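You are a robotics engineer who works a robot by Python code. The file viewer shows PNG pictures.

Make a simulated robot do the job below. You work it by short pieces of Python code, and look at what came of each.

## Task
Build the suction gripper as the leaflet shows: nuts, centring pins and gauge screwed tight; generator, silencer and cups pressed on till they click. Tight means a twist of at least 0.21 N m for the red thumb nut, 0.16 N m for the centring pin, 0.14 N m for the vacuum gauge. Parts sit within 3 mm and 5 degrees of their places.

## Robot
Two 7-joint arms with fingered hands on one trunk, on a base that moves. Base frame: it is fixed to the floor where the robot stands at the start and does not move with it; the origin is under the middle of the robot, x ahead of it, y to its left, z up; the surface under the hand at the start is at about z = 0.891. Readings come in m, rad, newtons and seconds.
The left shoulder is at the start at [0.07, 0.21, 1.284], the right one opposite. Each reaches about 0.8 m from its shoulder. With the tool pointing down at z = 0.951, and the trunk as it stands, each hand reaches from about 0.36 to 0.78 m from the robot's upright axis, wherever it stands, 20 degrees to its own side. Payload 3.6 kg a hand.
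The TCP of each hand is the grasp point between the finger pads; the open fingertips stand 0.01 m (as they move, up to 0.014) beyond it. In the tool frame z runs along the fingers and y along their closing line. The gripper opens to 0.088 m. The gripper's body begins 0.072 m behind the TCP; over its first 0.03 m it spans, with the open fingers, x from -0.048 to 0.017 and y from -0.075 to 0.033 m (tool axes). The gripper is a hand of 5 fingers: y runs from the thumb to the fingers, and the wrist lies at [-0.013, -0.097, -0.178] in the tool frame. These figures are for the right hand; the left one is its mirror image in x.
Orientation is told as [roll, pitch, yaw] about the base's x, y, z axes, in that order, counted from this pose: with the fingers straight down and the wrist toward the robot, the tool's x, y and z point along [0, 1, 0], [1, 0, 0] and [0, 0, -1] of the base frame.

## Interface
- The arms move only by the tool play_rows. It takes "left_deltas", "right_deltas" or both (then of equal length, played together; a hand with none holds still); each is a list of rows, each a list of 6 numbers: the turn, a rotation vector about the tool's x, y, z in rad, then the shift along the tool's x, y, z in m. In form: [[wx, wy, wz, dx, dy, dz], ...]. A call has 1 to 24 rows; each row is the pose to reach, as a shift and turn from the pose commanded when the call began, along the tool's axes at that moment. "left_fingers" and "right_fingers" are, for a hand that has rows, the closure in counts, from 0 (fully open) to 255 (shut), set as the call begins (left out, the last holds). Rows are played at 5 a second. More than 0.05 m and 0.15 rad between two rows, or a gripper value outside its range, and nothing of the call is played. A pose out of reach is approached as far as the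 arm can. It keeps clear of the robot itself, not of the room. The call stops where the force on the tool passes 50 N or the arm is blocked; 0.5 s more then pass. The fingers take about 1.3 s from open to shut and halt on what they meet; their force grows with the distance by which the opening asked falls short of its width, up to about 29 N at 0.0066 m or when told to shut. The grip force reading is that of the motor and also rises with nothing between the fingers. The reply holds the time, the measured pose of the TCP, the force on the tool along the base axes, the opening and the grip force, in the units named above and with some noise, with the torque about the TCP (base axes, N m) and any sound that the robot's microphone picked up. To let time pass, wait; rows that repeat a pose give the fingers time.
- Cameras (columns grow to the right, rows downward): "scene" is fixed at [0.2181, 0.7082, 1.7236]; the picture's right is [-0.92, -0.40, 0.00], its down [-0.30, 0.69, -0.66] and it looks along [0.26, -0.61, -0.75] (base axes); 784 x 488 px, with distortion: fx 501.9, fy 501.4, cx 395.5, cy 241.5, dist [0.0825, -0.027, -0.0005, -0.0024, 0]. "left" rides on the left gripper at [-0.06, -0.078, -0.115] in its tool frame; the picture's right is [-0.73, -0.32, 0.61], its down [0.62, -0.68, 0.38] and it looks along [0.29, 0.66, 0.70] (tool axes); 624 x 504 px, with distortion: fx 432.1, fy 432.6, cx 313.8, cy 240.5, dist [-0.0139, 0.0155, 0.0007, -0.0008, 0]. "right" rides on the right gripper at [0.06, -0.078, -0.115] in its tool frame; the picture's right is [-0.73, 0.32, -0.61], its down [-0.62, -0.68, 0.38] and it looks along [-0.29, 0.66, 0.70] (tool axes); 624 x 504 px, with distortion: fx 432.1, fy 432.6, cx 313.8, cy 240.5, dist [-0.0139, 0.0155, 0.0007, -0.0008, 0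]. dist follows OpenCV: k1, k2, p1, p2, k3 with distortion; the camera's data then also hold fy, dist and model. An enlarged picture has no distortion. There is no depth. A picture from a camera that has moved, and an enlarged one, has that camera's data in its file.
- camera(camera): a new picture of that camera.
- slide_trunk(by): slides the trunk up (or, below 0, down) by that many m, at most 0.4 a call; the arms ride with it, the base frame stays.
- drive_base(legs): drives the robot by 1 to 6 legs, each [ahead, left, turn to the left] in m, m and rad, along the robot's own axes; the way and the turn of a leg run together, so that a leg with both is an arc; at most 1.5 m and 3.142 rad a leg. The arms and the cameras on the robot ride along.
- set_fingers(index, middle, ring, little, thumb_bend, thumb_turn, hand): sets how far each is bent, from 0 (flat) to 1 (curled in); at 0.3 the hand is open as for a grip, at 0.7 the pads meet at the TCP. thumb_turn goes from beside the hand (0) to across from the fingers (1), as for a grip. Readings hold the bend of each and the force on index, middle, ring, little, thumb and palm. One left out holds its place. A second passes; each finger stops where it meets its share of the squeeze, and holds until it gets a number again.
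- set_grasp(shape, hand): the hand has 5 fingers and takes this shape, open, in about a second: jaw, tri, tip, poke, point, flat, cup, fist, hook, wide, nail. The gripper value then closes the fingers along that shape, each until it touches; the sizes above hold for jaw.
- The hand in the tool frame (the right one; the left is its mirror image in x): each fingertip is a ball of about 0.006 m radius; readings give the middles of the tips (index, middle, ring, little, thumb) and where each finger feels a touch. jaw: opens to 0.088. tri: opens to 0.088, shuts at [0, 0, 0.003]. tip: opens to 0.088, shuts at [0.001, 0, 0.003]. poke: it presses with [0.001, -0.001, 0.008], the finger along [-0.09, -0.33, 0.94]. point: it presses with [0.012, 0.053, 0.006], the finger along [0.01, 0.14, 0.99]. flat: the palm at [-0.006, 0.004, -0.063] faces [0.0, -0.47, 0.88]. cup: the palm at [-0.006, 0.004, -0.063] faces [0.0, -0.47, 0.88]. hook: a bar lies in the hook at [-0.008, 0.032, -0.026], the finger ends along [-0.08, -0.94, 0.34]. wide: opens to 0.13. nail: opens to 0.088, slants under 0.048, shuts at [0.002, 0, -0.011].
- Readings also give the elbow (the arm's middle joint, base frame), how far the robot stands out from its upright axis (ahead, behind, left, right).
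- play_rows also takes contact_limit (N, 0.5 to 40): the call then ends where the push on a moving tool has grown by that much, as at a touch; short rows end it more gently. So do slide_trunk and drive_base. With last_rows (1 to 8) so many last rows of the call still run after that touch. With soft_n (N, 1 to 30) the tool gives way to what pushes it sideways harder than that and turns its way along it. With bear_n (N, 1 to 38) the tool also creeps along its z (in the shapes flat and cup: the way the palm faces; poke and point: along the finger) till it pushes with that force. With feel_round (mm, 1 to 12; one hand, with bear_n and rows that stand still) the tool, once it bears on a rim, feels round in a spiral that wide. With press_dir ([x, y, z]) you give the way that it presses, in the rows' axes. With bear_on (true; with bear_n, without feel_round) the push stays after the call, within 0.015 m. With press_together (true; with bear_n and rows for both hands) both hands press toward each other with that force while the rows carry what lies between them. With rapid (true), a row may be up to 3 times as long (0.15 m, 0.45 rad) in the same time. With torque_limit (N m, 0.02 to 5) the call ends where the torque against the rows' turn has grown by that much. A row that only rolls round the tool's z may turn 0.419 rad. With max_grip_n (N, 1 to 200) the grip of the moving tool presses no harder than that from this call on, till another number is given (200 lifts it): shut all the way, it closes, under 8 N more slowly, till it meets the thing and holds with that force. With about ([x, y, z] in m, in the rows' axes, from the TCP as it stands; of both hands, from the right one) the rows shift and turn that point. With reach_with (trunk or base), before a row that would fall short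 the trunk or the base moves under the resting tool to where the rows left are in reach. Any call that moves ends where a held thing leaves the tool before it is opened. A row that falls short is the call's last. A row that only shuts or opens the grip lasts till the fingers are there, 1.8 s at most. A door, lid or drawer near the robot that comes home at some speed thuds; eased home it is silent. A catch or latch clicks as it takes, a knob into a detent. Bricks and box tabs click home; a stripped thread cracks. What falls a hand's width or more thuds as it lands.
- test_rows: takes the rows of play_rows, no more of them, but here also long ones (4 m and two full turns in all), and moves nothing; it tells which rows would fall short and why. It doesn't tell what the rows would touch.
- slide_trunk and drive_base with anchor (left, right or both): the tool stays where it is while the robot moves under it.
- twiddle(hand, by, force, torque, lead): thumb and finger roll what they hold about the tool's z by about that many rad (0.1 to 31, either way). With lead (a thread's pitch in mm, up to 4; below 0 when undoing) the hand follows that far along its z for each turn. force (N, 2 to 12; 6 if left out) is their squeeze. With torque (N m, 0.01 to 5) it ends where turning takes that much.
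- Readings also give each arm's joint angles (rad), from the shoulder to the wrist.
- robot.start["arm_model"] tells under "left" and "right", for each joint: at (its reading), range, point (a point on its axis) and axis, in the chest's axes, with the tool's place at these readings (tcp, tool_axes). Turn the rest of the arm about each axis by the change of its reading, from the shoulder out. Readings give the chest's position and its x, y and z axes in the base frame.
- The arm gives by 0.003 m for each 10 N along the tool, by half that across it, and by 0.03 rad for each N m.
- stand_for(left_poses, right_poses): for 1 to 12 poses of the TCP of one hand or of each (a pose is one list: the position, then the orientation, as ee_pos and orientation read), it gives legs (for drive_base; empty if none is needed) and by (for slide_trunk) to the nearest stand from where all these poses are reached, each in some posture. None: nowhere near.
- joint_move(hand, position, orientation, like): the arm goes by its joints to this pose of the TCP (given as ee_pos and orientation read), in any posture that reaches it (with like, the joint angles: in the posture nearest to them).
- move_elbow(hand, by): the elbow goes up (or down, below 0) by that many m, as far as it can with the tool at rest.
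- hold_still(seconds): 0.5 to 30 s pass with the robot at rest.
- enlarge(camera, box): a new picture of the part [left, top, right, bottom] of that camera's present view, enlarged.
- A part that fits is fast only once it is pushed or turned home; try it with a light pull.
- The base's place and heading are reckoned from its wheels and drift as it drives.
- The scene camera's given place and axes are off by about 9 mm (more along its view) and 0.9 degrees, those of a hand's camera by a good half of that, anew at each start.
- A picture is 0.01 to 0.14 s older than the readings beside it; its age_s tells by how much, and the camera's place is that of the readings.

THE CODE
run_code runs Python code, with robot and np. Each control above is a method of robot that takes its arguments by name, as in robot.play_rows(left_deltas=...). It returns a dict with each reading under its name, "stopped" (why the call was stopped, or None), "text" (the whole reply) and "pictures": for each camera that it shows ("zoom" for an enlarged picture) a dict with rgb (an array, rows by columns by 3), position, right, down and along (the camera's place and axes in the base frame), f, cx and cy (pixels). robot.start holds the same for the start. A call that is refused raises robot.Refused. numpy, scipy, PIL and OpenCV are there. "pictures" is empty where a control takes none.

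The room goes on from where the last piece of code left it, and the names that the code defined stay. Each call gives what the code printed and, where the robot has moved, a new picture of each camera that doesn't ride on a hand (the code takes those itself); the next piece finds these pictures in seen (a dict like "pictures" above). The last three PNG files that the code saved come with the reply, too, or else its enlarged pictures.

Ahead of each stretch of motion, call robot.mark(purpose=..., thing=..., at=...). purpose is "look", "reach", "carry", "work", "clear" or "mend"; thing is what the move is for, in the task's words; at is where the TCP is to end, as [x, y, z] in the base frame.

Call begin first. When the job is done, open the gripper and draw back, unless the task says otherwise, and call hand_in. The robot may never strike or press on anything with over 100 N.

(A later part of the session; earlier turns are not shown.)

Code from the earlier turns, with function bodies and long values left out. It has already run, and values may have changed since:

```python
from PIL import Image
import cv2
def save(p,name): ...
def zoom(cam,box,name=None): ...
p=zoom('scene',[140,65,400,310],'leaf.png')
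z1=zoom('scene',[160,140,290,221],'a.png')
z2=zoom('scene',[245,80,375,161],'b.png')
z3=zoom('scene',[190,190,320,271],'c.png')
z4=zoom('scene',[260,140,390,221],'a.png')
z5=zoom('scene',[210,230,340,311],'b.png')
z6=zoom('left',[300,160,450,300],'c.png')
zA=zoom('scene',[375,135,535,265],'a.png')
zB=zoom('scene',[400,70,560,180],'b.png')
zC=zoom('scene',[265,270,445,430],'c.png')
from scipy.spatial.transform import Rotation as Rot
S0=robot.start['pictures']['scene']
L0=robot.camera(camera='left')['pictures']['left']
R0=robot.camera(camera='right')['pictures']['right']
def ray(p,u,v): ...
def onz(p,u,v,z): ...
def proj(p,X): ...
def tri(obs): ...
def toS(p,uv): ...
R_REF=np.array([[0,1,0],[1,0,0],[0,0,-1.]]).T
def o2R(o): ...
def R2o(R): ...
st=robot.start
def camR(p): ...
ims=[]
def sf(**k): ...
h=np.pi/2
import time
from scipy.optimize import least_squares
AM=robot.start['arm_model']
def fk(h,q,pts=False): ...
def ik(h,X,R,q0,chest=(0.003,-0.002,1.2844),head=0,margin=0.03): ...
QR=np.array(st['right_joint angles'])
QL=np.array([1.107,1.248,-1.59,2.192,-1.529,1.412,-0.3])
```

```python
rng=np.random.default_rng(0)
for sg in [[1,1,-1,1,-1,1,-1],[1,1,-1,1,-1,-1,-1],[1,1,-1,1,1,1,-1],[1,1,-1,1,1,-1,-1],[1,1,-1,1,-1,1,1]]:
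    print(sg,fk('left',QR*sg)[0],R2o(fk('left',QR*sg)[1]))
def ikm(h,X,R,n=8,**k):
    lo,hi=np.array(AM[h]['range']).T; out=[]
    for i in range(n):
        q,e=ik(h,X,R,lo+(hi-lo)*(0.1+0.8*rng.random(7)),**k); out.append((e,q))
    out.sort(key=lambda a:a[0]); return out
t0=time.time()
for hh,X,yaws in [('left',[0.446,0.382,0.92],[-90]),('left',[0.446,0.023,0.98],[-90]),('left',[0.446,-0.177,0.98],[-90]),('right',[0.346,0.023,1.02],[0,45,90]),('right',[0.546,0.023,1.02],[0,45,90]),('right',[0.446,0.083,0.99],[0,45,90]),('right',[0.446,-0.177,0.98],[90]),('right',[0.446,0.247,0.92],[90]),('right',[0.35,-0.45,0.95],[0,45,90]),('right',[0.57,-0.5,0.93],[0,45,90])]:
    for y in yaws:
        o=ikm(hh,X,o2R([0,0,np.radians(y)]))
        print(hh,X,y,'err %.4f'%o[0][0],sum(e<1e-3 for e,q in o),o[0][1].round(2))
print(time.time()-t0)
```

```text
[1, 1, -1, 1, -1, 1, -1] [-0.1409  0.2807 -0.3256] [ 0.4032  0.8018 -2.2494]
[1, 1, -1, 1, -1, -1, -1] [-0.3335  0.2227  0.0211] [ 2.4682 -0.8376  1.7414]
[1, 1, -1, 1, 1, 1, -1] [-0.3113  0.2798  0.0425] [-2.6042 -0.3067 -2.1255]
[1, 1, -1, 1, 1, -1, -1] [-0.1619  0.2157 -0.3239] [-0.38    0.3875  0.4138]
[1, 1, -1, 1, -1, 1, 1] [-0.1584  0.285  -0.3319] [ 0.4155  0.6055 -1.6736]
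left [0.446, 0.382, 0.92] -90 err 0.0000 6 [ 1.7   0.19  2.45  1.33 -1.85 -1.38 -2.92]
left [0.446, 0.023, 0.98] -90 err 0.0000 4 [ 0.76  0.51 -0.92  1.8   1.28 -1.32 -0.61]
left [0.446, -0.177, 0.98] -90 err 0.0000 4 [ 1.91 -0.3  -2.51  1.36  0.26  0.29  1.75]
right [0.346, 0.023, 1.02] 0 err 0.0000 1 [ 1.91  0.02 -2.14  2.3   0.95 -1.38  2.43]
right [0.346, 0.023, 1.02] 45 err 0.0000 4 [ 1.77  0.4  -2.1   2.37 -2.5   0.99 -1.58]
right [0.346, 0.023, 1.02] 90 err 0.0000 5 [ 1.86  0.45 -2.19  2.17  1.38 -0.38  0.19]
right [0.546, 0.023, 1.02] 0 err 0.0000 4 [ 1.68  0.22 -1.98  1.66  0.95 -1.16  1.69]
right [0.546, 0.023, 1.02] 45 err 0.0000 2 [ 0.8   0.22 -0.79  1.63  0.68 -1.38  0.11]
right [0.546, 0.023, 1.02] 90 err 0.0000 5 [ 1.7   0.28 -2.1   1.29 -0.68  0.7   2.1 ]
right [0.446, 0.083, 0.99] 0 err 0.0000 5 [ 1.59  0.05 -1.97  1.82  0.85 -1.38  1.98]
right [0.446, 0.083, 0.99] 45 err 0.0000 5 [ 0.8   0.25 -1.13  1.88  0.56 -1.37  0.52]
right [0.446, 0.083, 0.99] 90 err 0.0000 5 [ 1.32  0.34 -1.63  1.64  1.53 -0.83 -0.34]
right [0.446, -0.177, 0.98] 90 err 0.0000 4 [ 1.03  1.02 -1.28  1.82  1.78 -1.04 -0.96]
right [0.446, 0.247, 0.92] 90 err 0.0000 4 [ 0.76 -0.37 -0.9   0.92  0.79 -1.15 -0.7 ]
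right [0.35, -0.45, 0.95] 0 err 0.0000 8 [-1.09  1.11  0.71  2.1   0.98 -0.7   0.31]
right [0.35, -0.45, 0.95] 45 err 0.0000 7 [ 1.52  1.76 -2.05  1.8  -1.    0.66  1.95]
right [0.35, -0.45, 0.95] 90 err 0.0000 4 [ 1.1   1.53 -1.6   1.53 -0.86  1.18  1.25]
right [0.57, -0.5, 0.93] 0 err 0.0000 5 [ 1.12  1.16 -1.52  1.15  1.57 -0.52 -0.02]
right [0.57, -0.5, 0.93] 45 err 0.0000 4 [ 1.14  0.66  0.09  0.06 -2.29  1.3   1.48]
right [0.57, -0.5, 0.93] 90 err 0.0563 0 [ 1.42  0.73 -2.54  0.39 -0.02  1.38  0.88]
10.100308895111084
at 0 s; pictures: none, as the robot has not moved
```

```python
from scipy.spatial.transform import Slerp
from scipy.interpolate import PchipInterpolator
last=dict(robot.start)
CMD={h:(np.array(st[h+'_ee_pos']),o2R(st[h+'_orientation'])) for h in ['left','right']}
def Y(deg,roll=0,pitch=0): return o2R(np.radians([roll,pitch,deg]))
def rel(h,X,R,base=None):
    t,R0_=base or CMD[h]
    return list(map(float,np.r_[Rot.from_matrix(R0_.T@R).as_rotvec(),R0_.T@(np.array(X)-t)]))
def test(h,wps):
    try: r=robot.test_rows(**{h+'_deltas':[rel(h,X,R) for X,R in wps]}); print(r['text'])
    except robot.Refused as e: print('ref',e)
test('left',[([0.44,0.2,1.15],Y(-50)),([0.446,0.382,1.02],Y(-90)),([0.446,0.382,0.92],Y(-90)),([0.446,0.382,1.05],Y(-90)),([0.446,0.023,1.05],Y(-90)),([0.446,0.023,0.98],Y(-90)),([0.446,0.023,1.05],Y(-90)),([0.446,0.247,1.05],Y(-90)),([0.446,0.247,0.92],Y(-90)),([0.446,0.247,1.05],Y(-90)),([0.446,-0.177,1.05],Y(-90)),([0.446,-0.177,0.98],Y(-90))])
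for y in [0,30,45,60,90]:
    print('yaw',y)
    test('right',[([0.35,-0.35,1.1],Y(y)),([0.35,-0.35,0.96],Y(y)),([0.35,-0.35,1.1],Y(y)),([0.546,0.023,1.1],Y(y)),([0.546,0.023,1.03],Y(y)),([0.346,0.023,1.1],Y(y)),([0.346,0.023,1.03],Y(y)),([0.38,-0.177,1.1],Y(y)),([0.38,-0.177,1.03],Y(y)),([0.35,-0.52,1.1],Y(y)),([0.35,-0.52,0.96],Y(y))])
```

```text
every row is in reach
left fingertips at the last pose, as now bent (base frame): [[0.439, -0.225, 0.978], [0.453, -0.226, 0.977], [0.467, -0.226, 0.98], [0.48, -0.224, 0.996], [0.444, -0.126, 0.979]]
yaw 0
right hand would fall short: row 1, 3, 4, 5, 6, 7, 8, 9, 10, 11 (row 1: joint 4 at its end (1 is at the shoulder); short by 0.008 m and 0.0 rad; another posture of the arm reaches the last pose; with reach_with the robot looks for a place from which the rows are in reach)
right fingertips at the last pose, as now bent (base frame): [[0.399, -0.515, 0.96], [0.4, -0.529, 0.959], [0.399, -0.543, 0.962], [0.397, -0.556, 0.978], [0.3, -0.52, 0.961]]
yaw 30
right hand would fall short: row 4, 5, 6, 7, 8, 9 (row 4: the arm would meet the other arm; short by 0.105 m and 0.0 rad; another posture of the arm reaches the last pose; with reach_with the robot looks for a place from which the rows are in reach)
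right fingertips at the last pose, as now bent (base frame): [[0.39, -0.492, 0.96], [0.397, -0.503, 0.959], [0.404, -0.515, 0.962], [0.409, -0.528, 0.978], [0.306, -0.545, 0.961]]
yaw 45
right hand would fall short: row 4, 5, 6, 7, 8 (row 4: the arm would meet the other arm; short by 0.092 m and 0.0 rad; another posture of the arm reaches the last pose; with reach_with the robot looks for a place from which the rows are in reach)
right fingertips at the last pose, as now bent (base frame): [[0.381, -0.482, 0.96], [0.391, -0.491, 0.959], [0.401, -0.501, 0.962], [0.409, -0.512, 0.978], [0.314, -0.556, 0.961]]
yaw 60
right hand would fall short: row 4, 5, 6, 7, 8, 10 (row 4: joint 1, 2 at its end (1 is at the shoulder); short by 0.068 m and 0.0 rad; another posture of the arm reaches the last pose; with reach_with the robot looks for a place from which the rows are in reach)
right fingertips at the last pose, as now bent (base frame): [[0.37, -0.475, 0.96], [0.382, -0.482, 0.959], [0.395, -0.489, 0.962], [0.405, -0.497, 0.978], [0.324, -0.564, 0.961]]
yaw 90
right hand would fall short: row 4, 5, 6, 7, 8, 10, 11 (row 4: joint 1, 2 at its end (1 is at the shoulder); short by 0.094 m and 0.0 rad; another posture of the arm reaches the last pose; with reach_with the robot looks for a place from which the rows are in reach)
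right fingertips at the last pose, as now bent (base frame): [[0.345, -0.471, 0.96], [0.359, -0.47, 0.959], [0.373, -0.47, 0.962], [0.386, -0.472, 0.978], [0.349, -0.57, 0.961]]
at 0 s; pictures: scene
```

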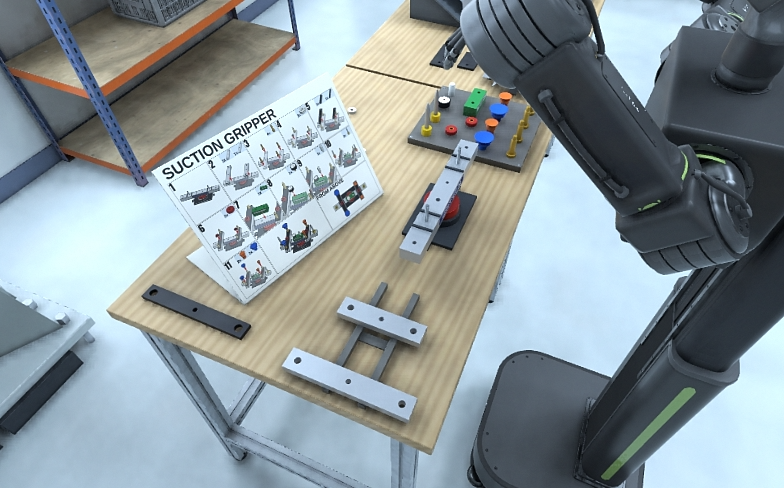

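```python
from scipy.ndimage import map_coordinates, gaussian_filter
CAL={c:np.zeros(6) for c in ['scene','left','right']}   # rotvec, shift in camera axes
SIZE={'scene':(784,488),'left':(624,504),'right':(624,504)}
def cor(p,cam=None):
    cam=cam or p['cam']; q=dict(p); R=camR(p); U,_,Vt=np.linalg.svd(R); R=U@Vt; c=CAL[cam]
    q['position']=np.array(p['position'])+R@c[3:]; R2=R@Rot.from_rotvec(c[:3]).as_matrix()
    q['right'],q['down'],q['along']=R2.T; return q
def cam(c):
    p=robot.camera(camera=c)['pictures'][c]; p['cam']=c; return p
def zoom(c,box,name=None):
    p=robot.enlarge(camera=c,box=[float(b) for b in box])['pictures']['zoom']; p['cam']=c
    if name: save(p,name)
    return p
for q in [S0,z1,z2,z3,z4,z5,zA,zB,zC,p]: q['cam']='scene'
L0['cam']='left'; R0['cam']='right'
def zat(full,X,k=6,name=None):
    c=full['cam']; W,H=SIZE[c]; u,v=proj(cor(full),X)[0]; w,h=W/k/2,H/k/2
    u=np.clip(u,w,W-w); v=np.clip(v,h,H-h)
    return zoom(c,[u-w,v-h,u+w,v+h],name)
def nrm(p,u,v):
    o,d=ray(p,u,v); c=camR(p).T@d; return c[:2]/c[2]
OBS=[]  # name, cam, poseid, position, R, xy, sigma
def addobs(name,p,u,v,sig=None):
    R=camR(p); U,_,Vt=np.linalg.svd(R); R=U@Vt
    pid=(p['cam'],)+tuple(np.round(p['position'],4))
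    OBS[:]=[o for o in OBS if not(o[0]==name and o[2]==pid)]
    OBS.append((name,p['cam'],pid,np.array(p['position']),R,nrm(p,u,v),sig or 1.0/p['f']))
PTS={}; ZP={}; EXTRA=[]
def BA(pose_sig=(0.0005,0.0002),verbose=True):
    cnt={}
    for o in OBS: cnt[o[0]]=cnt.get(o[0],0)+1
    names=[n for n in cnt if cnt[n]>1 or n in ZP]
    obs=[o for o in OBS if o[0] in names]
    pids=sorted({o[2] for o in obs if o[1]!='scene'}); cams=['scene','left','right']
    for n in names:
        if n not in PTS:
            A=np.zeros((3,3));b=np.zeros(3)
            for o in obs:
                if o[0]==n:
                    d=o[4]@np.r_[o[5],1]; d/=np.linalg.norm(d); M=np.eye(3)-np.outer(d,d); A+=M; b+=M@o[3]
            if n in ZP: A[2,2]+=1; b[2]+=ZP[n][0]
            PTS[n]=np.linalg.solve(A,b)
    ci=np.array([cams.index(o[1]) for o in obs]); ni=np.array([names.index(o[0]) for o in obs])
    pi=np.array([pids.index(o[2]) if o[1]!='scene' else len(pids) for o in obs])
    T=np.array([o[3] for o in obs]); RR=np.array([o[4] for o in obs]); xy=np.array([o[5] for o in obs]); sg=np.array([o[6] for o in obs])
    pri=np.array([[0.01]*3+[0.006]*3,[0.006]*3+[0.004]*3,[0.006]*3+[0.004]*3])
    ps=np.array([pose_sig[0]]*3+[pose_sig[1]]*3)
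    def unpack(x): return x[:18].reshape(3,6),x[18:18+3*len(names)].reshape(-1,3),x[18+3*len(names):].reshape(-1,6)
    def rep(x):
        C,P,D=unpack(x); D=np.vstack([D,np.zeros(6)]); c=C[ci]+D[pi]
        v=np.einsum('nji,nj->ni',RR,P[ni]-T)-c[:,3:]; v=Rot.from_rotvec(-c[:,:3]).apply(v)
        return v[:,:2]/v[:,2:]-xy
    def f(x):
        C,P,D=unpack(x); r=rep(x)/sg[:,None]; r=r/np.sqrt(np.sqrt(1+(r**2).sum(1,keepdims=True)/9))
        out=[r.ravel(),(C/pri).ravel(),(D/ps).ravel()]
        Pd=dict(zip(names,P))
        out.append([(Pd[n][2]-ZP[n][0])/ZP[n][1] for n in names if n in ZP])
        for e in EXTRA: out.append(np.ravel(e(Pd,dict(zip(cams,C)))))
        return np.concatenate(out)
    x0=np.r_[np.concatenate([CAL[c] for c in cams]),np.concatenate([PTS[n] for n in names]),np.zeros(6*len(pids))]
    s=least_squares(f,x0,x_scale=1e-3,max_nfev=40)
    C,P,D=unpack(s.x); cov=np.linalg.inv(s.jac.T@s.jac); sd=np.sqrt(np.diag(cov))
    for i,c in enumerate(cams): CAL[c]=C[i]
    for n,X in zip(names,P): PTS[n]=X
    global POSED,PSD; POSED=dict(zip(pids,D)); PSD=dict(zip(names,sd[18:18+3*len(names)].reshape(-1,3)))
    r=np.linalg.norm(rep(s.x),axis=1)/sg
    if verbose:
        for i,c in enumerate(cams): print(c,(C[i]*1e3).round(1),'+-',(sd[6*i:6*i+6]*1e3).round(1))
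        print('n',len(obs),'rms',np.sqrt((r**2).mean()).round(2),'worst',[(obs[i][0],obs[i][1],r[i].round(1)) for i in np.argsort(-r)[:4]],'pose dev',(np.sqrt((D**2).mean(0))*1e3).round(2))
def show(*names):
    for n in (names or PTS): print(n,PTS[n],(PSD[n]*1e3).round(1) if n in PSD else '')
zL1=zoom('left',[380,330,550,467],'a.png'); zL2=zoom('left',[520,230,624,370],'b.png'); zR1=zoom('right',[90,0,320,185],'c.png')
```

```text
at 0 s; pictures: a.png, b.png, c.png
```

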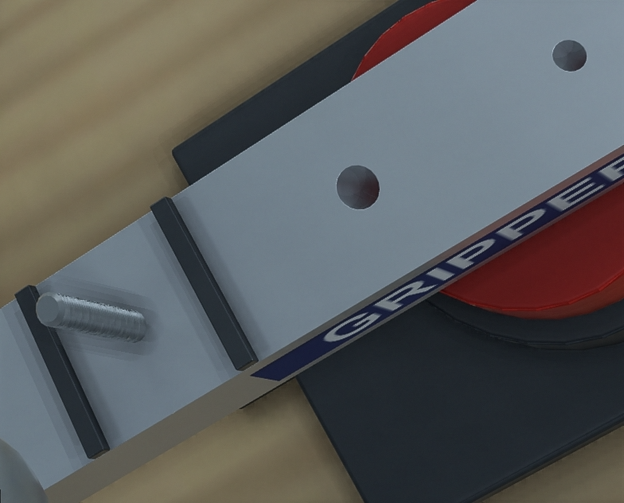

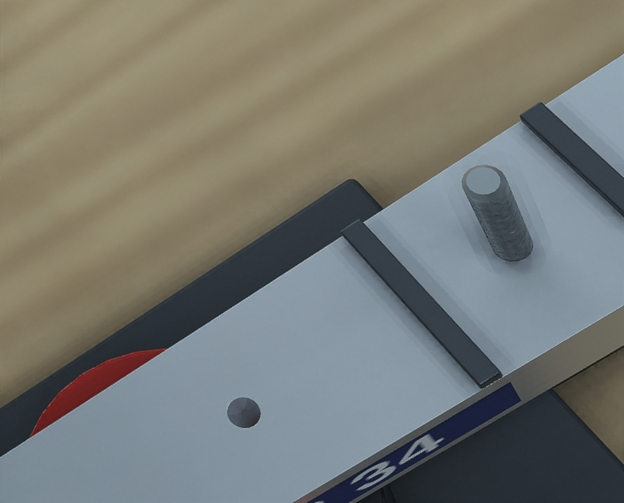

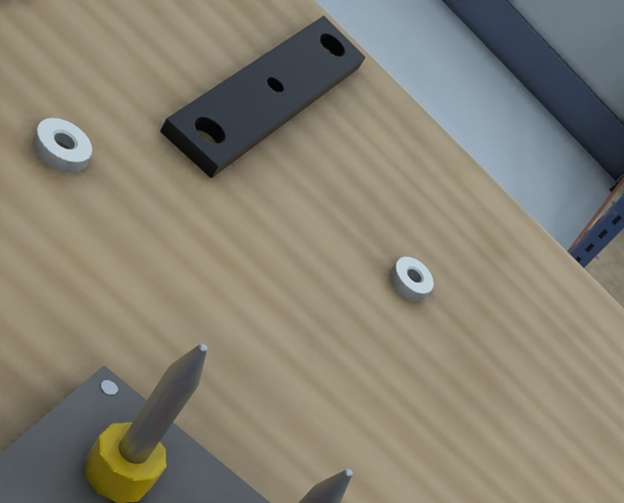

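```python
zR2=zoom('right',[95,115,310,290],'a.png'); zR3=zoom('right',[0,230,280,504],'b.png'); zL3=zoom('left',[400,0,624,180],'c.png')
```

```text
at 0 s; pictures: a.png, b.png, c.png
```

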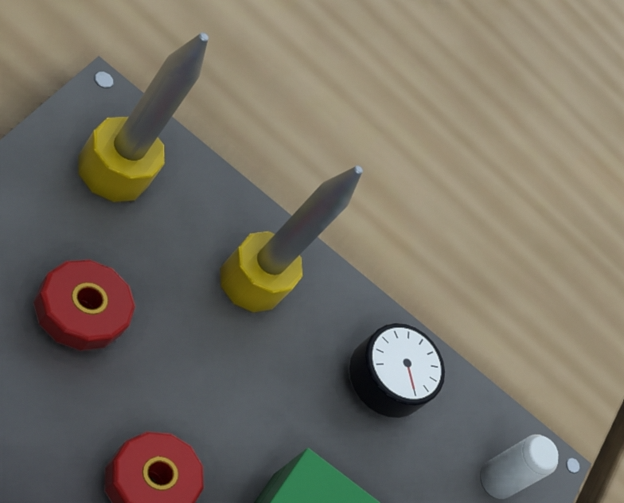

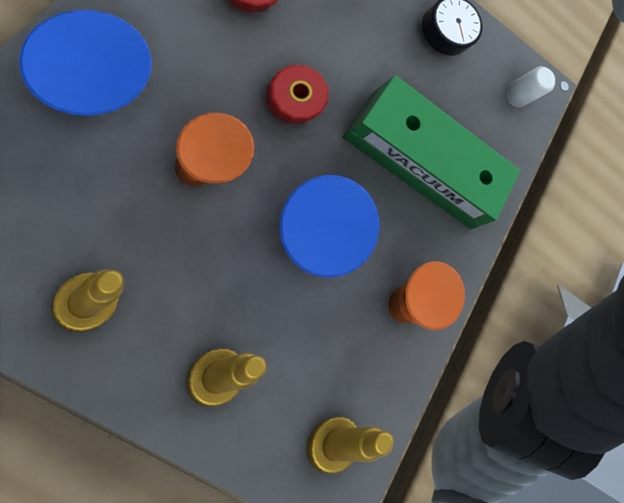

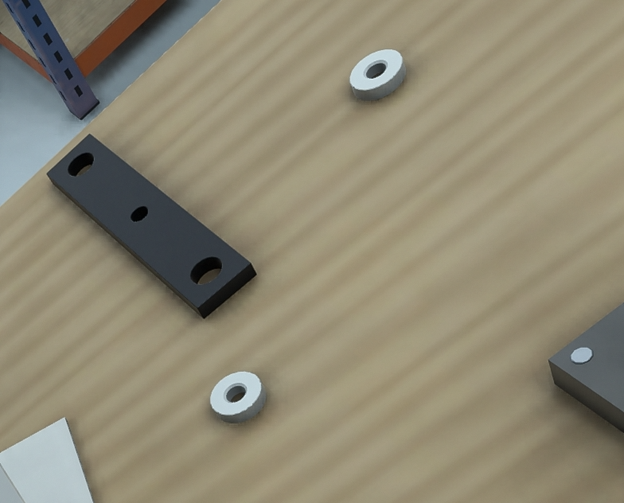

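```python
man={
'bBig':[(zA,328,241),(zL1,358,187)],'bSmall':[(zA,363.5,177),(zL2,244,412.5)],
'studL':[(zA,288,262),(zL1,49,306)],'studR':[(zA,408.5,46),(zL2,484,181)],
'w1':[(zL3,236,393),(zR1,65,140)],'w2':[(zL3,376,69),(zR1,415,275),(z2,642,177)],
'ksN':[(zL3,206,270),(zR1,210,130)],'ksM':[(zL3,139,213),(zR1,275,84)],'ksF':[(zL3,81,164),(zR1,332,44)],
'riv1':[(zL3,581.5,355),(zR2,104,79),(zB,86,292)],'riv2':[(zR2,573,465),(zB,233,75.5)],
'nut1':[(zR2,90,298),(zB,264,257)],'nut2':[(zR2,160.5,473),(zB,354.5,220)],
'gauge':[(zR2,407,363),(zB,233,130)],'pin1':[(zR2,204,37),(zB,162,145)],'pin2':[(zR2,359,170),(zB,203,85.5)],
'sil':[(zR2,542,453),(zB,268,61)],'genL':[(zR3,413,122),(zB,360,143)],'genR':[(zR3,486,177),(zB,386.5,99)],
'blue1':[(zR3,86,62),(zB,411,294)],'blue2':[(zR3,331,225),(zB,475.5,172)],'or1':[(zR3,216,147),(zB,444,231)],'or2':[(zR3,435,295),(zB,505,114)],
'st1':[(zR3,112,281),(zB,548,290)],'st2':[(zR3,255,367),(zB,578,225)],'st3':[(zR3,383,443),(zB,607,163)],
'leafA':[(z6,580,359),(z4,721,315)],'leafB':[(z6,452,164),(z4,634,122)]}
z6['cam']='left'
for n,l in man.items():
    for q,u,v in l: addobs(n,q,u,v,1.5/q['f'])
MOUNT={'right':(np.array([0.060,-0.078,-0.115]),Rot.from_matrix(np.array([[-0.7274,0.3216,-0.6062],[-0.622,-0.6818,0.3847],[-0.2896,0.657,0.696]]).T).as_matrix()),
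       'left':(np.array([-0.060,-0.078,-0.115]),Rot.from_matrix(np.array([[-0.7274,-0.3216,0.6062],[0.622,-0.6818,0.3847],[0.2896,0.657,0.696]]).T).as_matrix())}
tipsR=np.array([[0.0047,0.0492,0.0021],[-0.0088,0.050,0.0029],[-0.0228,0.0499,-0.0001]])
fl=zoom('left',[190,160,320,265]); fr=zoom('right',[300,180,430,285])
FT=[('left',tipsR[1]*[-1,1,1],nrm(fl,326,362)),('left',tipsR[2]*[-1,1,1],nrm(fl,188,437)),('right',tipsR[1],nrm(fr,262,343)),('right',tipsR[2],nrm(fr,392,417))]
def e_tips(P,C):
    out=[]
    for h,X,xy in FT:
        t,R=MOUNT[h]; v=Rot.from_rotvec(-C[h][:3]).apply(R.T@(X-t)-C[h][3:]); out.append((v[:2]/v[2]-xy)*v[2]/0.0015)
    return out
def e_level(P,C):
    g=[['bBig','bSmall','bL','bR'],['w1','w2'],['ksN','ksM','ksF'],['riv1','riv2','riv3'],['nut1','nut2'],['pin1','pin2'],['blue1','blue2'],['or1','or2'],['st1','st2','st3','st4'],['genL','genR'],['studL','studR'],['lN','lM','lF','sN','sM','sF'],['klN','klM','klF']]
    out=[]
    for l in g:
        l=[n for n in l if n in P]
        if len(l)>1: z=np.array([P[n][2] for n in l]); out+=list((z-z.mean())/0.0002)
    return out
EXTRA[:]=[e_tips,e_level]
BA(); show()
```

```text
scene [-5.1 -3.2  0.  -1.9 -0.4  3.4] +- [3.2 3.6 4.  4.2 4.5 5.3]
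left [-5.9 -2.8 -1.3  3.7  2.5  6.8] +- [4.1 4.2 3.3 1.4 1.2 2.4]
right [-1.   7.2 -2.4  0.6 -3.3 -3.4] +- [4.1 4.3 3.6 1.4 1.3 2.8]
n 58 rms 0.66 worst [('st1', 'scene', np.float64(2.8)), ('st3', 'scene', np.float64(2.7)), ('st2', 'scene', np.float64(1.1)), ('st1', 'right', np.float64(1.1))] pose dev [0.04 0.05 0.01 0.01 0.01 0.01]
bBig [ 0.4481 -0.0446  0.9637] [2.4 1.6 3.4]
bSmall [ 0.4479 -0.1041  0.9637] [2.4 1.5 3.4]
studL [0.4487 0.0246 1.0101] [2.3 1.9 3.1]
studR [ 0.4478 -0.1737  1.0101] [2.3 1.4 3.1]
w1 [ 0.7165 -0.2082  0.8911] [3.9 1.9 4.3]
w2 [ 0.8183 -0.3602  0.891 ] [4.6 2.5 4.3]
ksN [ 0.7878 -0.2407  0.8938] [4.8 2.  4.8]
ksM [ 0.8524 -0.2409  0.8938] [5.3 2.2 4.8]
ksF [ 0.9165 -0.2412  0.8938] [5.9 2.3 4.8]
riv1 [ 0.6136 -0.3012  0.9017] [3.3 1.8 3.9]
riv2 [ 0.6119 -0.5527  0.9017] [3.7 2.9 4. ]
nut1 [ 0.5224 -0.3542  0.9175] [3.  1.8 3.8]
nut2 [ 0.4845 -0.4097  0.9175] [2.8 1.9 3.8]
gauge [ 0.5802 -0.4589  0.9256] [3.4 2.2 3.9]
pin1 [ 0.5812 -0.3288  0.9943] [3.1 1.6 3.3]
pin2 [ 0.5807 -0.3943  0.9943] [3.1 1.8 3.3]
sil [ 0.5803 -0.524   0.9359] [3.5 2.7 4. ]
genL [ 0.5014 -0.4673  0.9315] [3.  2.3 3.9]
genR [ 0.5009 -0.5206  0.9315] [3.1 2.6 3.9]
blue1 [ 0.4271 -0.3275  0.9371] [2.5 1.7 3.7]
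blue2 [ 0.4268 -0.4583  0.9371] [2.7 2.1 3.7]
or1 [ 0.4273 -0.3931  0.9373] [2.6 1.9 3.8]
or2 [ 0.4265 -0.5235  0.9373] [2.8 2.5 3.8]
st1 [ 0.3637 -0.3965  0.91  ] [2.4 2.  4. ]
st2 [ 0.363  -0.4699  0.9099] [2.5 2.3 4. ]
st3 [ 0.3625 -0.5437  0.9099] [2.6 2.7 4. ]
leafA [ 0.6037 -0.0807  0.8949] [3.1 1.8 3.7]
leafB [ 0.6439 -0.0926  0.971 ] [3.2 1.6 3.3]
at 0 s; pictures: 059_zoom.png, 060_zoom.png
```

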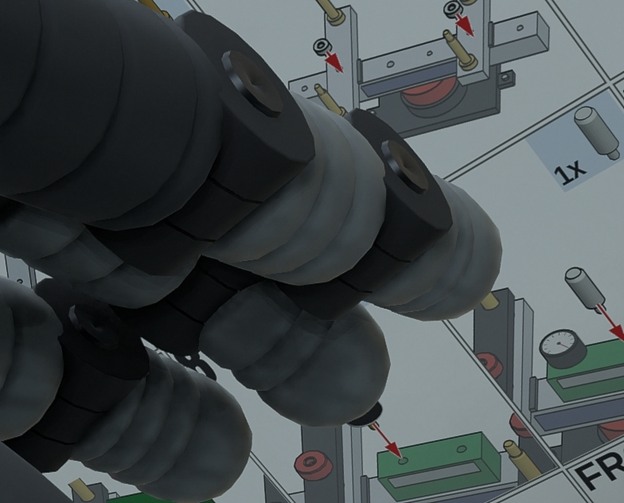

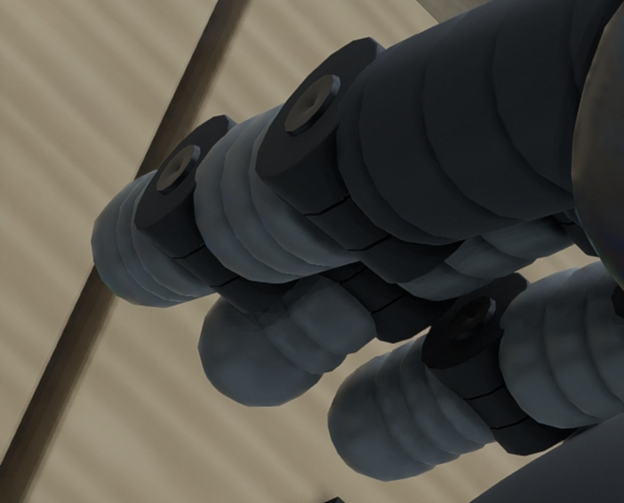

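```python
OBS[:]=[o for o in OBS if not o[0].startswith('st') or o[0].startswith('stud')]
for n in ['st1','st2','st3']: PTS.pop(n)
for n,l in {'st1':[(zB,548,290)],'st2':[(zR3,112,281),(zB,578,225)],'st3':[(zR3,255,367),(zB,607,163)],'st4':[(zR3,383,443)],
  'bL':[(zA,240,403)],'bR':[(zA,435,46)],'riv3':[(zB,564,419)],
  'lF':[(zC,216,276)],'lM':[(zC,370,341)],'lN':[(zC,535,409)],'sF':[(zC,377,115)],'sM':[(zC,471,151)],'sN':[(zC,569,187)]}.items():
    for q,u,v in l: addobs(n,q,u,v,1.5/q['f'])
ZP.update({'w1':(0.899,0.0025),'st1':(0.97,0.05),'st4':(0.97,0.05),'bL':(0.97,0.05),'bR':(0.97,0.05),'riv3':(0.91,0.05)})
ZP.update({n:(0.925,0.02) for n in ['lF','lM','lN','sF','sM','sN']})
BA()
def dummy(): Image.new('RGB',(8,8)).save('d.png')
def fitc(p,X,r,band=0.45,arc=(0,360),pol=0,iters=3,vis=None):
    q=cor(p); im=gaussian_filter(p['rgb'].astype(float),(0.8,0.8,0)); X=np.array(X,float)
    th=np.radians(np.linspace(arc[0],arc[1],72,endpoint=False)); D=np.c_[np.cos(th),np.sin(th),0*th]
    for it in range(iters):
        b=band*r if it==0 else min(band*r,max(0.2*r*band/0.45,0.0005))
        s=r+np.linspace(-b,b,41); P=X+D[:,None,:]*s[None,:,None]; uv=proj(q,P.reshape(-1,3))
        pr=np.stack([map_coordinates(im[...,k],[uv[:,1],uv[:,0]],order=1,mode='nearest') for k in range(3)],-1).reshape(72,41,3)
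        g=np.gradient(pr,axis=1); G=np.linalg.norm(g,axis=2) if pol==0 else np.clip(pol*g.sum(2),0,None)
        k=np.clip(G.argmax(1),1,39); i=np.arange(72); a,bb,c=G[i,k-1],G[i,k],G[i,k+1]
        off=np.clip(0.5*(a-c)/(a-2*bb+c-1e-9),-1,1); rr=s[k]+off*(s[1]-s[0]); E=X[:2]+D[:,:2]*rr[:,None]
        w=np.clip(bb/np.percentile(bb,60),0,1)
        sol=least_squares(lambda x:w*(np.linalg.norm(E-x[:2],axis=1)-x[2])*1e3,np.r_[X[:2],r],loss='cauchy',f_scale=0.12)
        X[:2]=sol.x[:2]; r=sol.x[2]
    res=np.abs(np.linalg.norm(E-X[:2],axis=1)-r); uv=proj(q,X)[0]
    if vis is not None:
        cir=proj(q,X+np.c_[np.cos(np.linspace(0,6.283,24)),np.sin(np.linspace(0,6.283,24)),np.zeros(24)]*r)
        hw=np.abs(cir-uv).max()*1.7; k=60/hw
        M=np.array([[k,0,60-k*uv[0]],[0,k,60-k*uv[1]]]); t=cv2.warpAffine(p['rgb'],M,(120,120),flags=cv2.INTER_LINEAR)
        for c_ in cir: cv2.circle(t,tuple(int(round(a)) for a in (c_-uv)*k+60),1,(255,0,255),-1)
        vis.append(t)
    return X,r,uv,np.median(res)
RAD=dict(bBig=.005,bSmall=.004,bL=.004,bR=.004,lF=.0052,lN=.0052,sF=.0052,sN=.0052,lM=.0042,sM=.0042,riv1=.0033,riv2=.0033,riv3=.0033,genL=.004,genR=.004,nut1=.0038,nut2=.0038,blue1=.022,blue2=.022,or1=.015,or2=.015,studL=.003,studR=.003,w1=.012,w2=.012,ksN=.009,ksF=.009,ksM=.005,gauge=.0135)
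POL=dict(studL=-1,studR=-1,w1=-1,w2=-1,gauge=-1,riv1=-1,riv2=-1,riv3=-1,blue1=0,blue2=0,or1=0,or2=0)
def sheet(vis,name='a.png',n=8):
    vis=vis+[np.zeros_like(vis[0])]*((-len(vis))%n)
    Image.fromarray(np.vstack([np.hstack(vis[i:i+n]) for i in range(0,len(vis),n)])).save(name)
PEND={}
def meas(c,names,vis,full=None,band=0.45):
    full=full or cam(c); W,H=SIZE[c]
    for n in names:
        u,v=proj(cor(full),PTS[n])[0]
        if not(8<u<W-8 and 8<v<H-8): print(n,'out'); continue
        rp=RAD[n]*full['f']/np.linalg.norm(PTS[n]-full['position'])
        z=zat(full,PTS[n],k=min(6,H/(4*rp)))
        X,r,uv,res=fitc(z,PTS[n],RAD[n],band=band if RAD[n]<0.01 else 0.15,pol=POL.get(n,1),vis=vis)
        cv2.putText(vis[-1],c[0]+' '+n,(1,11),0,0.42,(255,255,0),1)
        print(c[0],n,'d',((X-PTS[n])[:2]*1e3).round(1),'r %.2f res %.2f'%(r*1e3,res*1e3),end=' | ')
        PEND[(c,n)]=(z,uv)
    print()
def accept(skip=()):
    for (c,n),(z,uv) in PEND.items():
        if (c,n) not in skip and n not in skip: addobs(n,z,*uv,sig=0.15/(502 if c=='scene' else 432))
    PEND.clear()
vis=[]
meas('scene',['bBig','bSmall','bL','bR','lF','lM','lN','sF','sM','sN','riv1','riv2','riv3','genL','genR','nut1','nut2','blue1','blue2','or1','or2','studL','studR','w2','gauge'],vis)
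meas('left',['bBig','bSmall','studL','studR','w1','w2','ksN','ksM','ksF','riv1'],vis)
meas('right',['w1','w2','ksN','ksM','ksF','riv1','riv2','genL','genR','nut1','nut2','blue1','blue2','or1','or2','gauge'],vis)
sheet(vis,n=9)
```

```text
scene [-5.6 -3.   2.4 -0.3 -4.5  6.6] +- [3.1 3.6 3.8 4.2 4.3 4.6]
left [-4.5 -4.3 -0.8  4.1  2.7  5.4] +- [4.  4.1 3.3 1.4 1.2 2.2]
right [ 1.4  7.  -1.   0.4 -3.2 -5.7] +- [4.1 4.3 3.4 1.4 1.3 2.3]
n 67 rms 0.35 worst [('st2', 'scene', np.float64(1.1)), ('blue1', 'scene', np.float64(1.0)), ('st3', 'scene', np.float64(1.0)), ('sil', 'scene', np.float64(0.8))] pose dev [0.02 0.06 0.01 0.01 0.01 0.01]
s bBig d [0.2 0.2] r 5.16 res 0.05 | s bSmall d [-0.   0.2] r 3.59 res 0.05 | s bL d [-0.   0.4] r 4.28 res 0.05 | s bR d [0.  0.2] r 4.26 res 0.07 | s lF d [-0.1  0.2] r 6.26 res 0.03 | s lM d [-0.4 -0.1] r 4.69 res 0.03 | s lN d [-0.3  0.6] r 6.26 res 0.03 | s sF d [-0.2  0.3] r 6.40 res 0.04 | s sM d [-0.4 -0.2] r 4.83 res 0.03 | s sN d [-0.7  0.2] r 6.39 res 0.04 | s riv1 d [ 0.  -0.3] r 3.49 res 0.13 | s riv2 d [ 0.6 -0.4] r 3.55 res 0.20 | s riv3 d [ 0.1 -0.4] r 3.57 res 0.13 | s genL d [-0.2  0. ] r 4.34 res 0.08 | s genR d [0. 0.] r 4.24 res 0.09 | s nut1 d [-0.1 -0.3] r 4.24 res 0.11 | s nut2 d [-0.3  0.1] r 4.10 res 0.13 | s blue1 d [ 0.6 -0.6] r 24.51 res 0.08 | s blue2 d [-0.1 -0.3] r 24.55 res 0.13 | s or1 d [-0.3  0.2] r 16.70 res 0.10 | s or2 d [-0.1 -0.3] r 16.68 res 0.11 | s studL d [-0.2  0.5] r 2.44 res 0.15 | s studR d [0.3 0.7] r 3.07 res 0.43 | s w2 d [ 0.6 -0.4] r 11.76 res 0.10 | s gauge d [ 0.6 -0.2] r 15.33 res 0.10 | 
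l bBig d [0.  0.1] r 5.20 res 0.02 | l bSmall d [0.1 0. ] r 3.65 res 0.02 | l studL d [-0.8 -0.1] r 4.05 res 0.11 | l studR d [0.2 0.1] r 2.92 res 0.02 | l w1 d [0.2 0.1] r 11.73 res 0.04 | l w2 d [0.1 0.3] r 11.72 res 0.06 | l ksN d [-0.1  0.3] r 7.82 res 0.08 | l ksM d [-0.5  0.1] r 4.79 res 0.07 | l ksF d [-0.3  0.1] r 7.78 res 0.05 | l riv1 d [ 0.1 -0.1] r 3.38 res 0.05 | 
r w1 d [0.3 0.3] r 11.79 res 0.06 | r w2 d [-0.6  0.2] r 11.73 res 0.09 | r ksN d [-0.1 -0.2] r 7.84 res 0.06 | r ksM d [-0.4 -0.2] r 4.76 res 0.10 | r ksF d [ 0.2 -0.1] r 7.81 res 0.11 | r riv1 d [-0.4 -0. ] r 3.38 res 0.05 | r riv2 d [-0.2  0.1] r 3.35 res 0.06 | r genL d [-0.4 -0.2] r 4.41 res 0.02 | r genR d [-0.1 -0.1] r 4.31 res 0.02 | r nut1 d [-0.   0.1] r 4.48 res 0.03 | r nut2 d [0.  0.1] r 4.49 res 0.02 | r blue1 d [ 0.5 -0.3] r 24.58 res 0.05 | r blue2 d [ 0.3 -0.2] r 24.48 res 0.04 | r or1 d [-0.1 -0.2] r 16.68 res 0.03 | r or2 d [ 0.2 -0.2] r 16.61 res 0.04 | r gauge d [0.1 0.1] r 15.27 res 0.03 |
at 0 s; pictures: a.png
```

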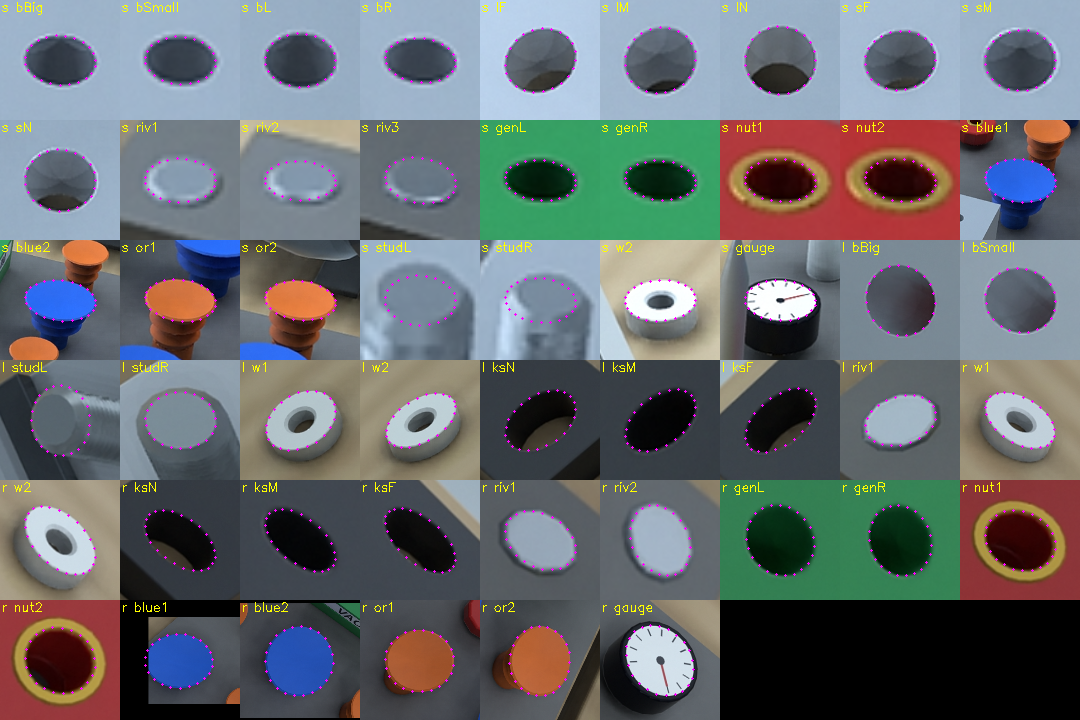

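```python
accept(skip=[('scene','studL'),('scene','studR'),('left','studL'),('scene','riv1'),('scene','riv2'),('scene','riv3')])
RAD.update(bBig=.0052,bSmall=.0036,bL=.0043,bR=.0043,lF=.0063,lN=.0063,sF=.0063,sN=.0063,lM=.0047,sM=.0047,genL=.0044,genR=.0043,nut1=.0045,nut2=.0045,blue1=.0245,blue2=.0245,or1=.0166,or2=.0166,w1=.01175,w2=.01175,ksN=.0078,ksF=.0078,ksM=.0047,gauge=.0153,studL=.0029,studR=.0029)
BA()
LOG=[]
def brief(r,hs):
    s='t %.1f stopped: %s'%(r['t'],r['stopped'])
    for h in hs:
        s+='\n %s pos %s ori %s F %s T %s open %.4f grip %.1f ff %s'%(h,np.array(r[h+'_ee_pos']),np.degrees(r[h+'_orientation']).round(1),r[h+'_ft_force'],r[h+'_wrist_torque'],r[h+'_opening'],r[h+'_grasp_force'],r[h+'_finger forces'])
    known=('t:','left_','right_','trunk travel','robot x','stands out','chest ')
    ex=[l for l in r['text'].split('\n') if l.strip() and not l.startswith(known)]
    ex+=[l for l in r['text'].split('\n') if l.startswith(('left_','right_')) and l.split(':')[0] not in robot.start and l.split('_')[0] in hs]
    print(s+''.join('\n  > '+l for l in ex))
def upd(r):
    global last; last=r; LOG.append({k:v for k,v in r.items() if k!='pictures'}); return r
def meas_pose(h,r=None):
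    r=r or last; return np.array(r[h+'_ee_pos']),o2R(r[h+'_orientation'])
def path(h,wps,v=0.2,w=0.55,n=None,start=None):
    t0,R0_=start or CMD[h]; P=np.array([t0]+[np.array(a,float) for a,_ in wps]); Rs=[R0_]+[b for _,b in wps]
    # dense polyline with rounded corners
    seg=[max(np.linalg.norm(P[i+1]-P[i])/v,np.linalg.norm(Rot.from_matrix(Rs[i].T@Rs[i+1]).as_rotvec())/w,1e-4) for i in range(len(wps))]
    s=np.r_[0,np.cumsum(seg)]; T=s[-1]
    rv=np.array([Rot.from_matrix(R0_.T@R).as_rotvec() for R in Rs])
    f=PchipInterpolator(s,np.c_[P,rv]) if len(wps)>1 else (lambda x:np.c_[P,rv][0]+np.outer(x/T,np.diff(np.c_[P,rv],axis=0)[0]))
    N=n or max(2,int(np.ceil(T*5+1.5)))
    while True:
        u=np.arange(1,N+1)/N; a=min(0.5,2.5/N); vel=lambda x:np.minimum(1,np.minimum(x/a,(1-x)/a)+0.15)
        g=np.linspace(0,1,400); c=np.cumsum(vel(g)); c=(c-c[0])/(c[-1]-c[0]); Z=f(np.interp(u,g,c)*T)
        out=[(z[:3],R0_@Rot.from_rotvec(z[3:]).as_matrix()) for z in Z]
        al=[(t0,R0_)]+out
        ok=all(np.linalg.norm(al[i+1][0]-al[i][0])<0.049 and np.linalg.norm(Rot.from_matrix(al[i][1].T@al[i+1][1]).as_rotvec())<0.147 for i in range(N))
        if ok or n: return out
        N+=1
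def play(poses,fingers=None,quiet=False,**kw):
    # poses: {hand:[(X,R),...]}
    hs=list(poses); N=max(len(v) for v in poses.values())
    poses={h:list(v)+[v[-1]]*(N-len(v)) for h,v in poses.items()}
    for i in range(0,N,24):
        a={h+'_deltas':[rel(h,X,R) for X,R in poses[h][i:i+24]] for h in hs}
        if fingers and i==0: a.update({h+'_fingers':int(round(f)) for h,f in fingers.items()})
        r=upd(robot.play_rows(**a,**kw))
        for h in hs:
            X,R=poses[h][i:i+24][-1]; m=meas_pose(h)
            CMD[h]=(np.array(X,float),R)
            if r['stopped'] or 'bear_n' in kw or 'soft_n' in kw or np.linalg.norm(m[0]-X)>0.008: CMD[h]=m
        if r['stopped']: break
    if not quiet or r['stopped']: brief(r,hs)
    return r
def go(h,wps,f=None,v=0.2,w=0.55,hold=0,**kw):
    P=path(h,wps,v,w); return play({h:P+[P[-1]]*hold},fingers=None if f is None else {h:f},**kw)
def mark(pu,th,at): robot.mark(purpose=pu,thing=th,at=[float(round(a,4)) for a in at])
def campose(h,full=None):
    full=full or cam(h); t,R=MOUNT[h]; U,_,Vt=np.linalg.svd(camR(full)); Rt=U@Vt@R.T; return np.array(full['position'])-Rt@t,Rt
mark('reach','long cross bar',[0.448,0.382,0.93])
r=go('left',[([0.43,0.17,1.13],Y(-50))],f=60)
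print(r['text'])
Lf=cam('left'); save(Lf,'a.png'); cp=campose('left',Lf); print(cp[0],np.degrees(R2o(cp[1])))
```

```text
scene [-6.8 -2.5  0.3  0.2 -6.1  6.8] +- [2.7 3.  3.2 3.7 3.8 4.3]
left [-3.7 -4.5  0.5  4.4  3.   4.5] +- [3.4 3.5 2.6 1.2 1.1 1.9]
right [-0.8  9.1 -2.7  0.  -3.8 -6.5] +- [3.3 3.5 2.8 1.2 1.1 1.9]
n 67 rms 0.31 worst [('leafB', 'scene', np.float64(0.9)), ('st2', 'scene', np.float64(0.8)), ('leafB', 'left', np.float64(0.8)), ('st3', 'scene', np.float64(0.7))] pose dev [0.02 0.07 0.01 0.01 0.01 0.01]
t 3.2 stopped: None
 left pos [0.4288 0.1713 1.13  ] ori [ -0.1  -0.1 -49.8] F [-0.1, -0.2, -0.1] T [-0.01, -0.01, -0.01] open 0.0678 grip 0.1 ff [0.0, 0.0, 0.1, 0.0, 0.0, 0.0]
  > left joints allow a turn about the tool's z of: [1.745, -2.618]
t: 3.2
left_ee_pos: [0.4288, 0.1713, 1.13]
left_orientation: [-0.001, -0.002, -0.869]
left_ft_force: [-0.1, -0.2, -0.1]
left_wrist_torque: [-0.01, -0.01, -0.01]
left_opening: 0.0678
left_grasp_force: 0.1
left_shape: jaw
left_bend: [0.4, 0.39, 0.39, 0.42, 0.39, 0.99]
left_finger forces: [0.0, 0.0, 0.1, 0.0, 0.0, 0.0]
left_fingertips: [[-0.0053, 0.0394, 0.0022], [0.0093, 0.0403, 0.0024], [0.0235, 0.0394, -0.0003], [0.0361, 0.0377, -0.0115], [0.0002, -0.0392, 0.0025]]
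left_joint angles: [2.056, 1.196, -2.035, 2.26, 1.578, -0.815, 0.201]
left_elbow: [0.2005, 0.485, 1.3366]
right_ee_pos: [0.3604, -0.4426, 1.2069]
right_orientation: [0.002, 0.003, 0.003]
right_ft_force: [-0.3, 0.1, 0.0]
right_wrist_torque: [0.01, 0.01, 0.0]
right_opening: 0.0876
right_grasp_force: 0.0
right_shape: jaw
right_bend: [0.3, 0.3, 0.3, 0.3, 0.3, 0.97]
right_finger forces: [0.0, 0.0, 0.1, 0.0, 0.0, 0.1]
right_fingertips: [[0.0049, 0.0493, 0.002], [-0.0086, 0.05, 0.0033], [-0.0224, 0.0491, 0.0], [-0.0363, 0.0481, -0.0159], [-0.0004, -0.0506, 0.0012]]
right_joint angles: [-1.107, 1.246, 1.588, 2.189, 1.531, -1.412, 0.298]
right_elbow: [0.0049, -0.5132, 1.2531]
left joints allow a turn about the tool's z of: [1.745, -2.618]
trunk travel left (down, up): [-0.82, 0.12]
robot x, y, heading: [0.0021, 0.0018, 0.001]
stands out: [0.489, 0.267, 0.556, 0.569]
chest position: [0.0017, -0.0012, 1.2842]
chest axes: [[1.0, 0.0, -0.0014], [0.0, 1.0, 0.0005], [0.0014, -0.0005, 1.0]]
[0.4277 0.1721 1.1297] [  0.0123  -0.139  -49.9288]
at 3 s; pictures: scene, a.png
```

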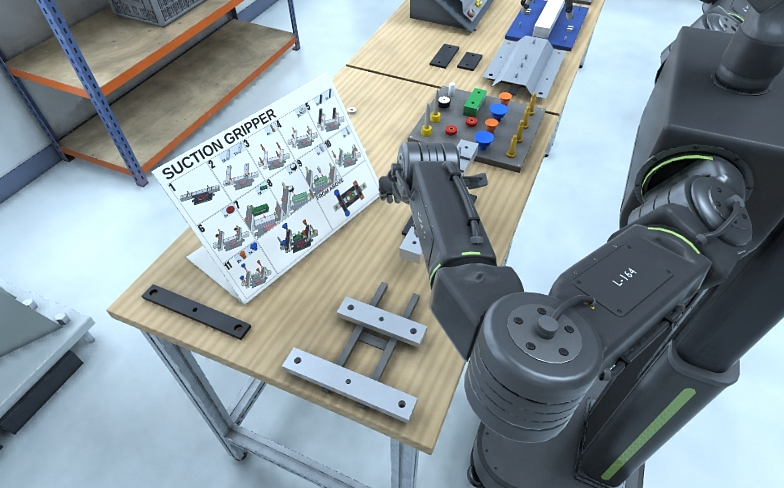

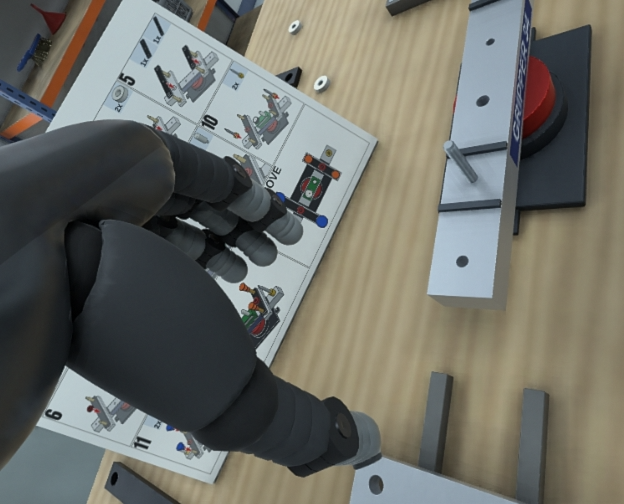

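```python
vis=[]
meas('left',['bBig','bSmall','bL','w1','w2','sF'],vis,Lf)
accept(); BA()
show('bBig','bSmall','bL','lM','sM','studL')
def vlen(p,X,uv):
    # z of the point below/above X nearest to the pixel's ray
    o,d=ray(cor(p),*uv); k=((X[:2]-o[:2])@d[:2])/(d[:2]@d[:2]); return (o+k*d)[2]
c=onz(cor(zC),554,452,PTS['lM'][2]); print('corner',c,'thick',c[2]-vlen(zC,c,(552,468)))
print('corners',[onz(cor(zC),*uv,PTS['lM'][2]) for uv in [(169,292),(206,236),(582,392),(556,452)]])
go('left',[([PTS['lM'][0],PTS['lM'][1],1.0],Y(-90))],f=60)
Lf=cam('left'); save(Lf,'a.png'); cp=campose('left',Lf); print(cp[0],np.degrees(R2o(cp[1])))
meas('left',['bBig','bSmall','bL','bR','sF','sM','sN','lM','lN','lF'],vis,Lf); sheet(vis,'b.png')
```

```text
l bBig d [ 0.1 -0.4] r 5.68 res 0.36 | l bSmall d [-0.1 -0.2] r 4.19 res 0.28 | l bL d [-0.1  1.8] r 3.98 res 0.32 | l w1 d [-0.3  0.8] r 10.24 res 0.30 | l w2 d [ 0.5 -0.2] r 11.82 res 0.46 | l sF d [-3.4 -0.8] r 6.32 res 0.03 | 
scene [-8.6  2.  -3.2 -4.8 -6.5  4.4] +- [1.7 2.4 2.1 2.7 1.9 3. ]
left [-5.6 -3.3  3.3  3.9  2.4  5.5] +- [1.9 1.9 2.  0.9 0.9 1.4]
right [-3.   6.3 -3.9  0.6 -4.5 -6.2] +- [2.8 2.7 2.1 1.2 1.1 1.7]
n 73 rms 0.65 worst [('sF', 'scene', np.float64(3.3)), ('bL', 'scene', np.float64(2.1)), ('bBig', 'scene', np.float64(1.4)), ('leafB', 'scene', np.float64(1.1))] pose dev [0.04 0.07 0.18 0.03 0.02 0.02]
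bBig [ 0.4462 -0.0448  0.9683] [0.8 0.8 1. ]
bSmall [ 0.4458 -0.1038  0.9681] [0.8 0.8 1. ]
bL [0.4473 0.0893 0.9683] [0.8 0.7 1.1]
lM [0.4475 0.3836 0.9204] [1.4 1.1 1.6]
sM [0.4469 0.2494 0.9204] [1.2 1.  1.6]
studL [0.4471 0.0237 1.0141] [0.8 0.8 1.2]
corner [0.3304 0.401  0.9204] thick 0.022195675320180186
corners [array([0.5656, 0.4025, 0.9204]), array([0.5647, 0.3634, 0.9204]), array([0.3291, 0.3644, 0.9204]), array([0.3295, 0.4005, 0.9204])]
t 5.4 stopped: None
 left pos [0.4447 0.3854 0.998 ] ori [ -0.1  -0.4 -89.9] F [0.7, 0.2, 0.2] T [-0.03, 0.03, 0.01] open 0.0678 grip 0.1 ff [0.1, 0.1, 0.1, 0.0, 0.0, 0.1]
  > left joints allow a turn about the tool's z of: [0.524, -2.793]
[0.4446 0.3847 1.0006] [ -0.0074  -0.3626 -90.0009]
bBig out
bSmall out
l bL d [-0.3 -0.8] r 3.82 res 0.34 | bR out
l sF d [2.3 1.3] r 5.23 res 0.38 | l sM d [0.1 0.1] r 4.48 res 0.40 | l sN d [ 0.6 -1.7] r 5.49 res 0.34 | l lM d [ 0.3 -1.2] r 4.33 res 0.44 | l lN d [2.7 1. ] r 6.60 res 0.62 | l lF d [-2.3  0.6] r 5.85 res 0.55 |
at 5 s; pictures: scene, a.png, b.png
```

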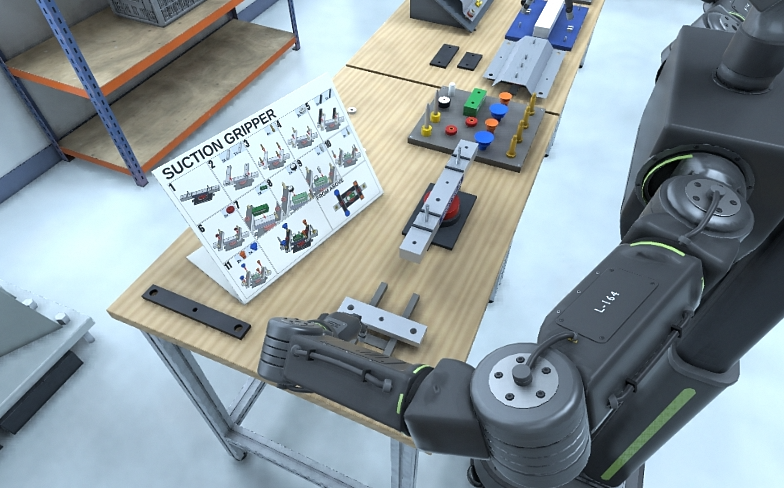

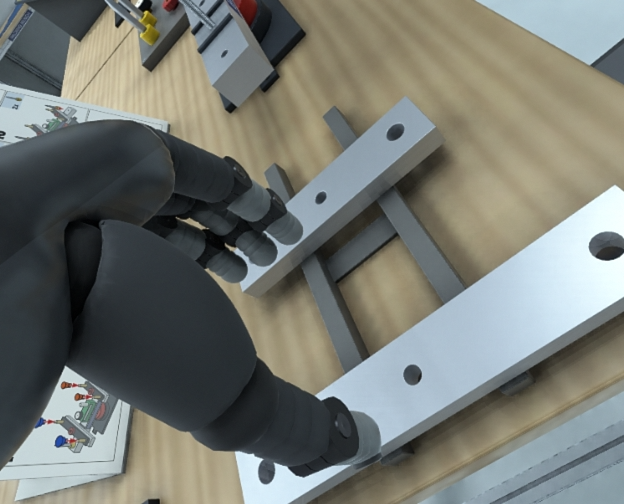

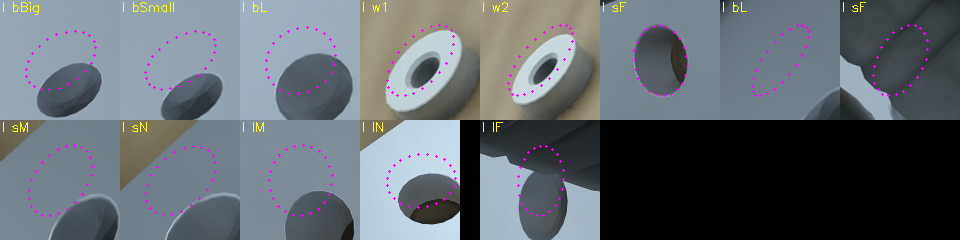

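```python
import glob
fs=sorted(glob.glob('*_zoom.png')+glob.glob('*_left.png')); print(fs[-20:]); print(Image.open(fs[-12]).info)
```

```text
[]
Traceback (most recent call last):
  File "code19", line 3, in <module>
    fs=sorted(glob.glob('*_zoom.png')+glob.glob('*_left.png')); print(fs[-20:]); print(Image.open(fs[-12]).info)
                                                                                                  ~~^^^^^
IndexError: list index out of range
at 5 s; pictures: none, as the robot has not moved
```

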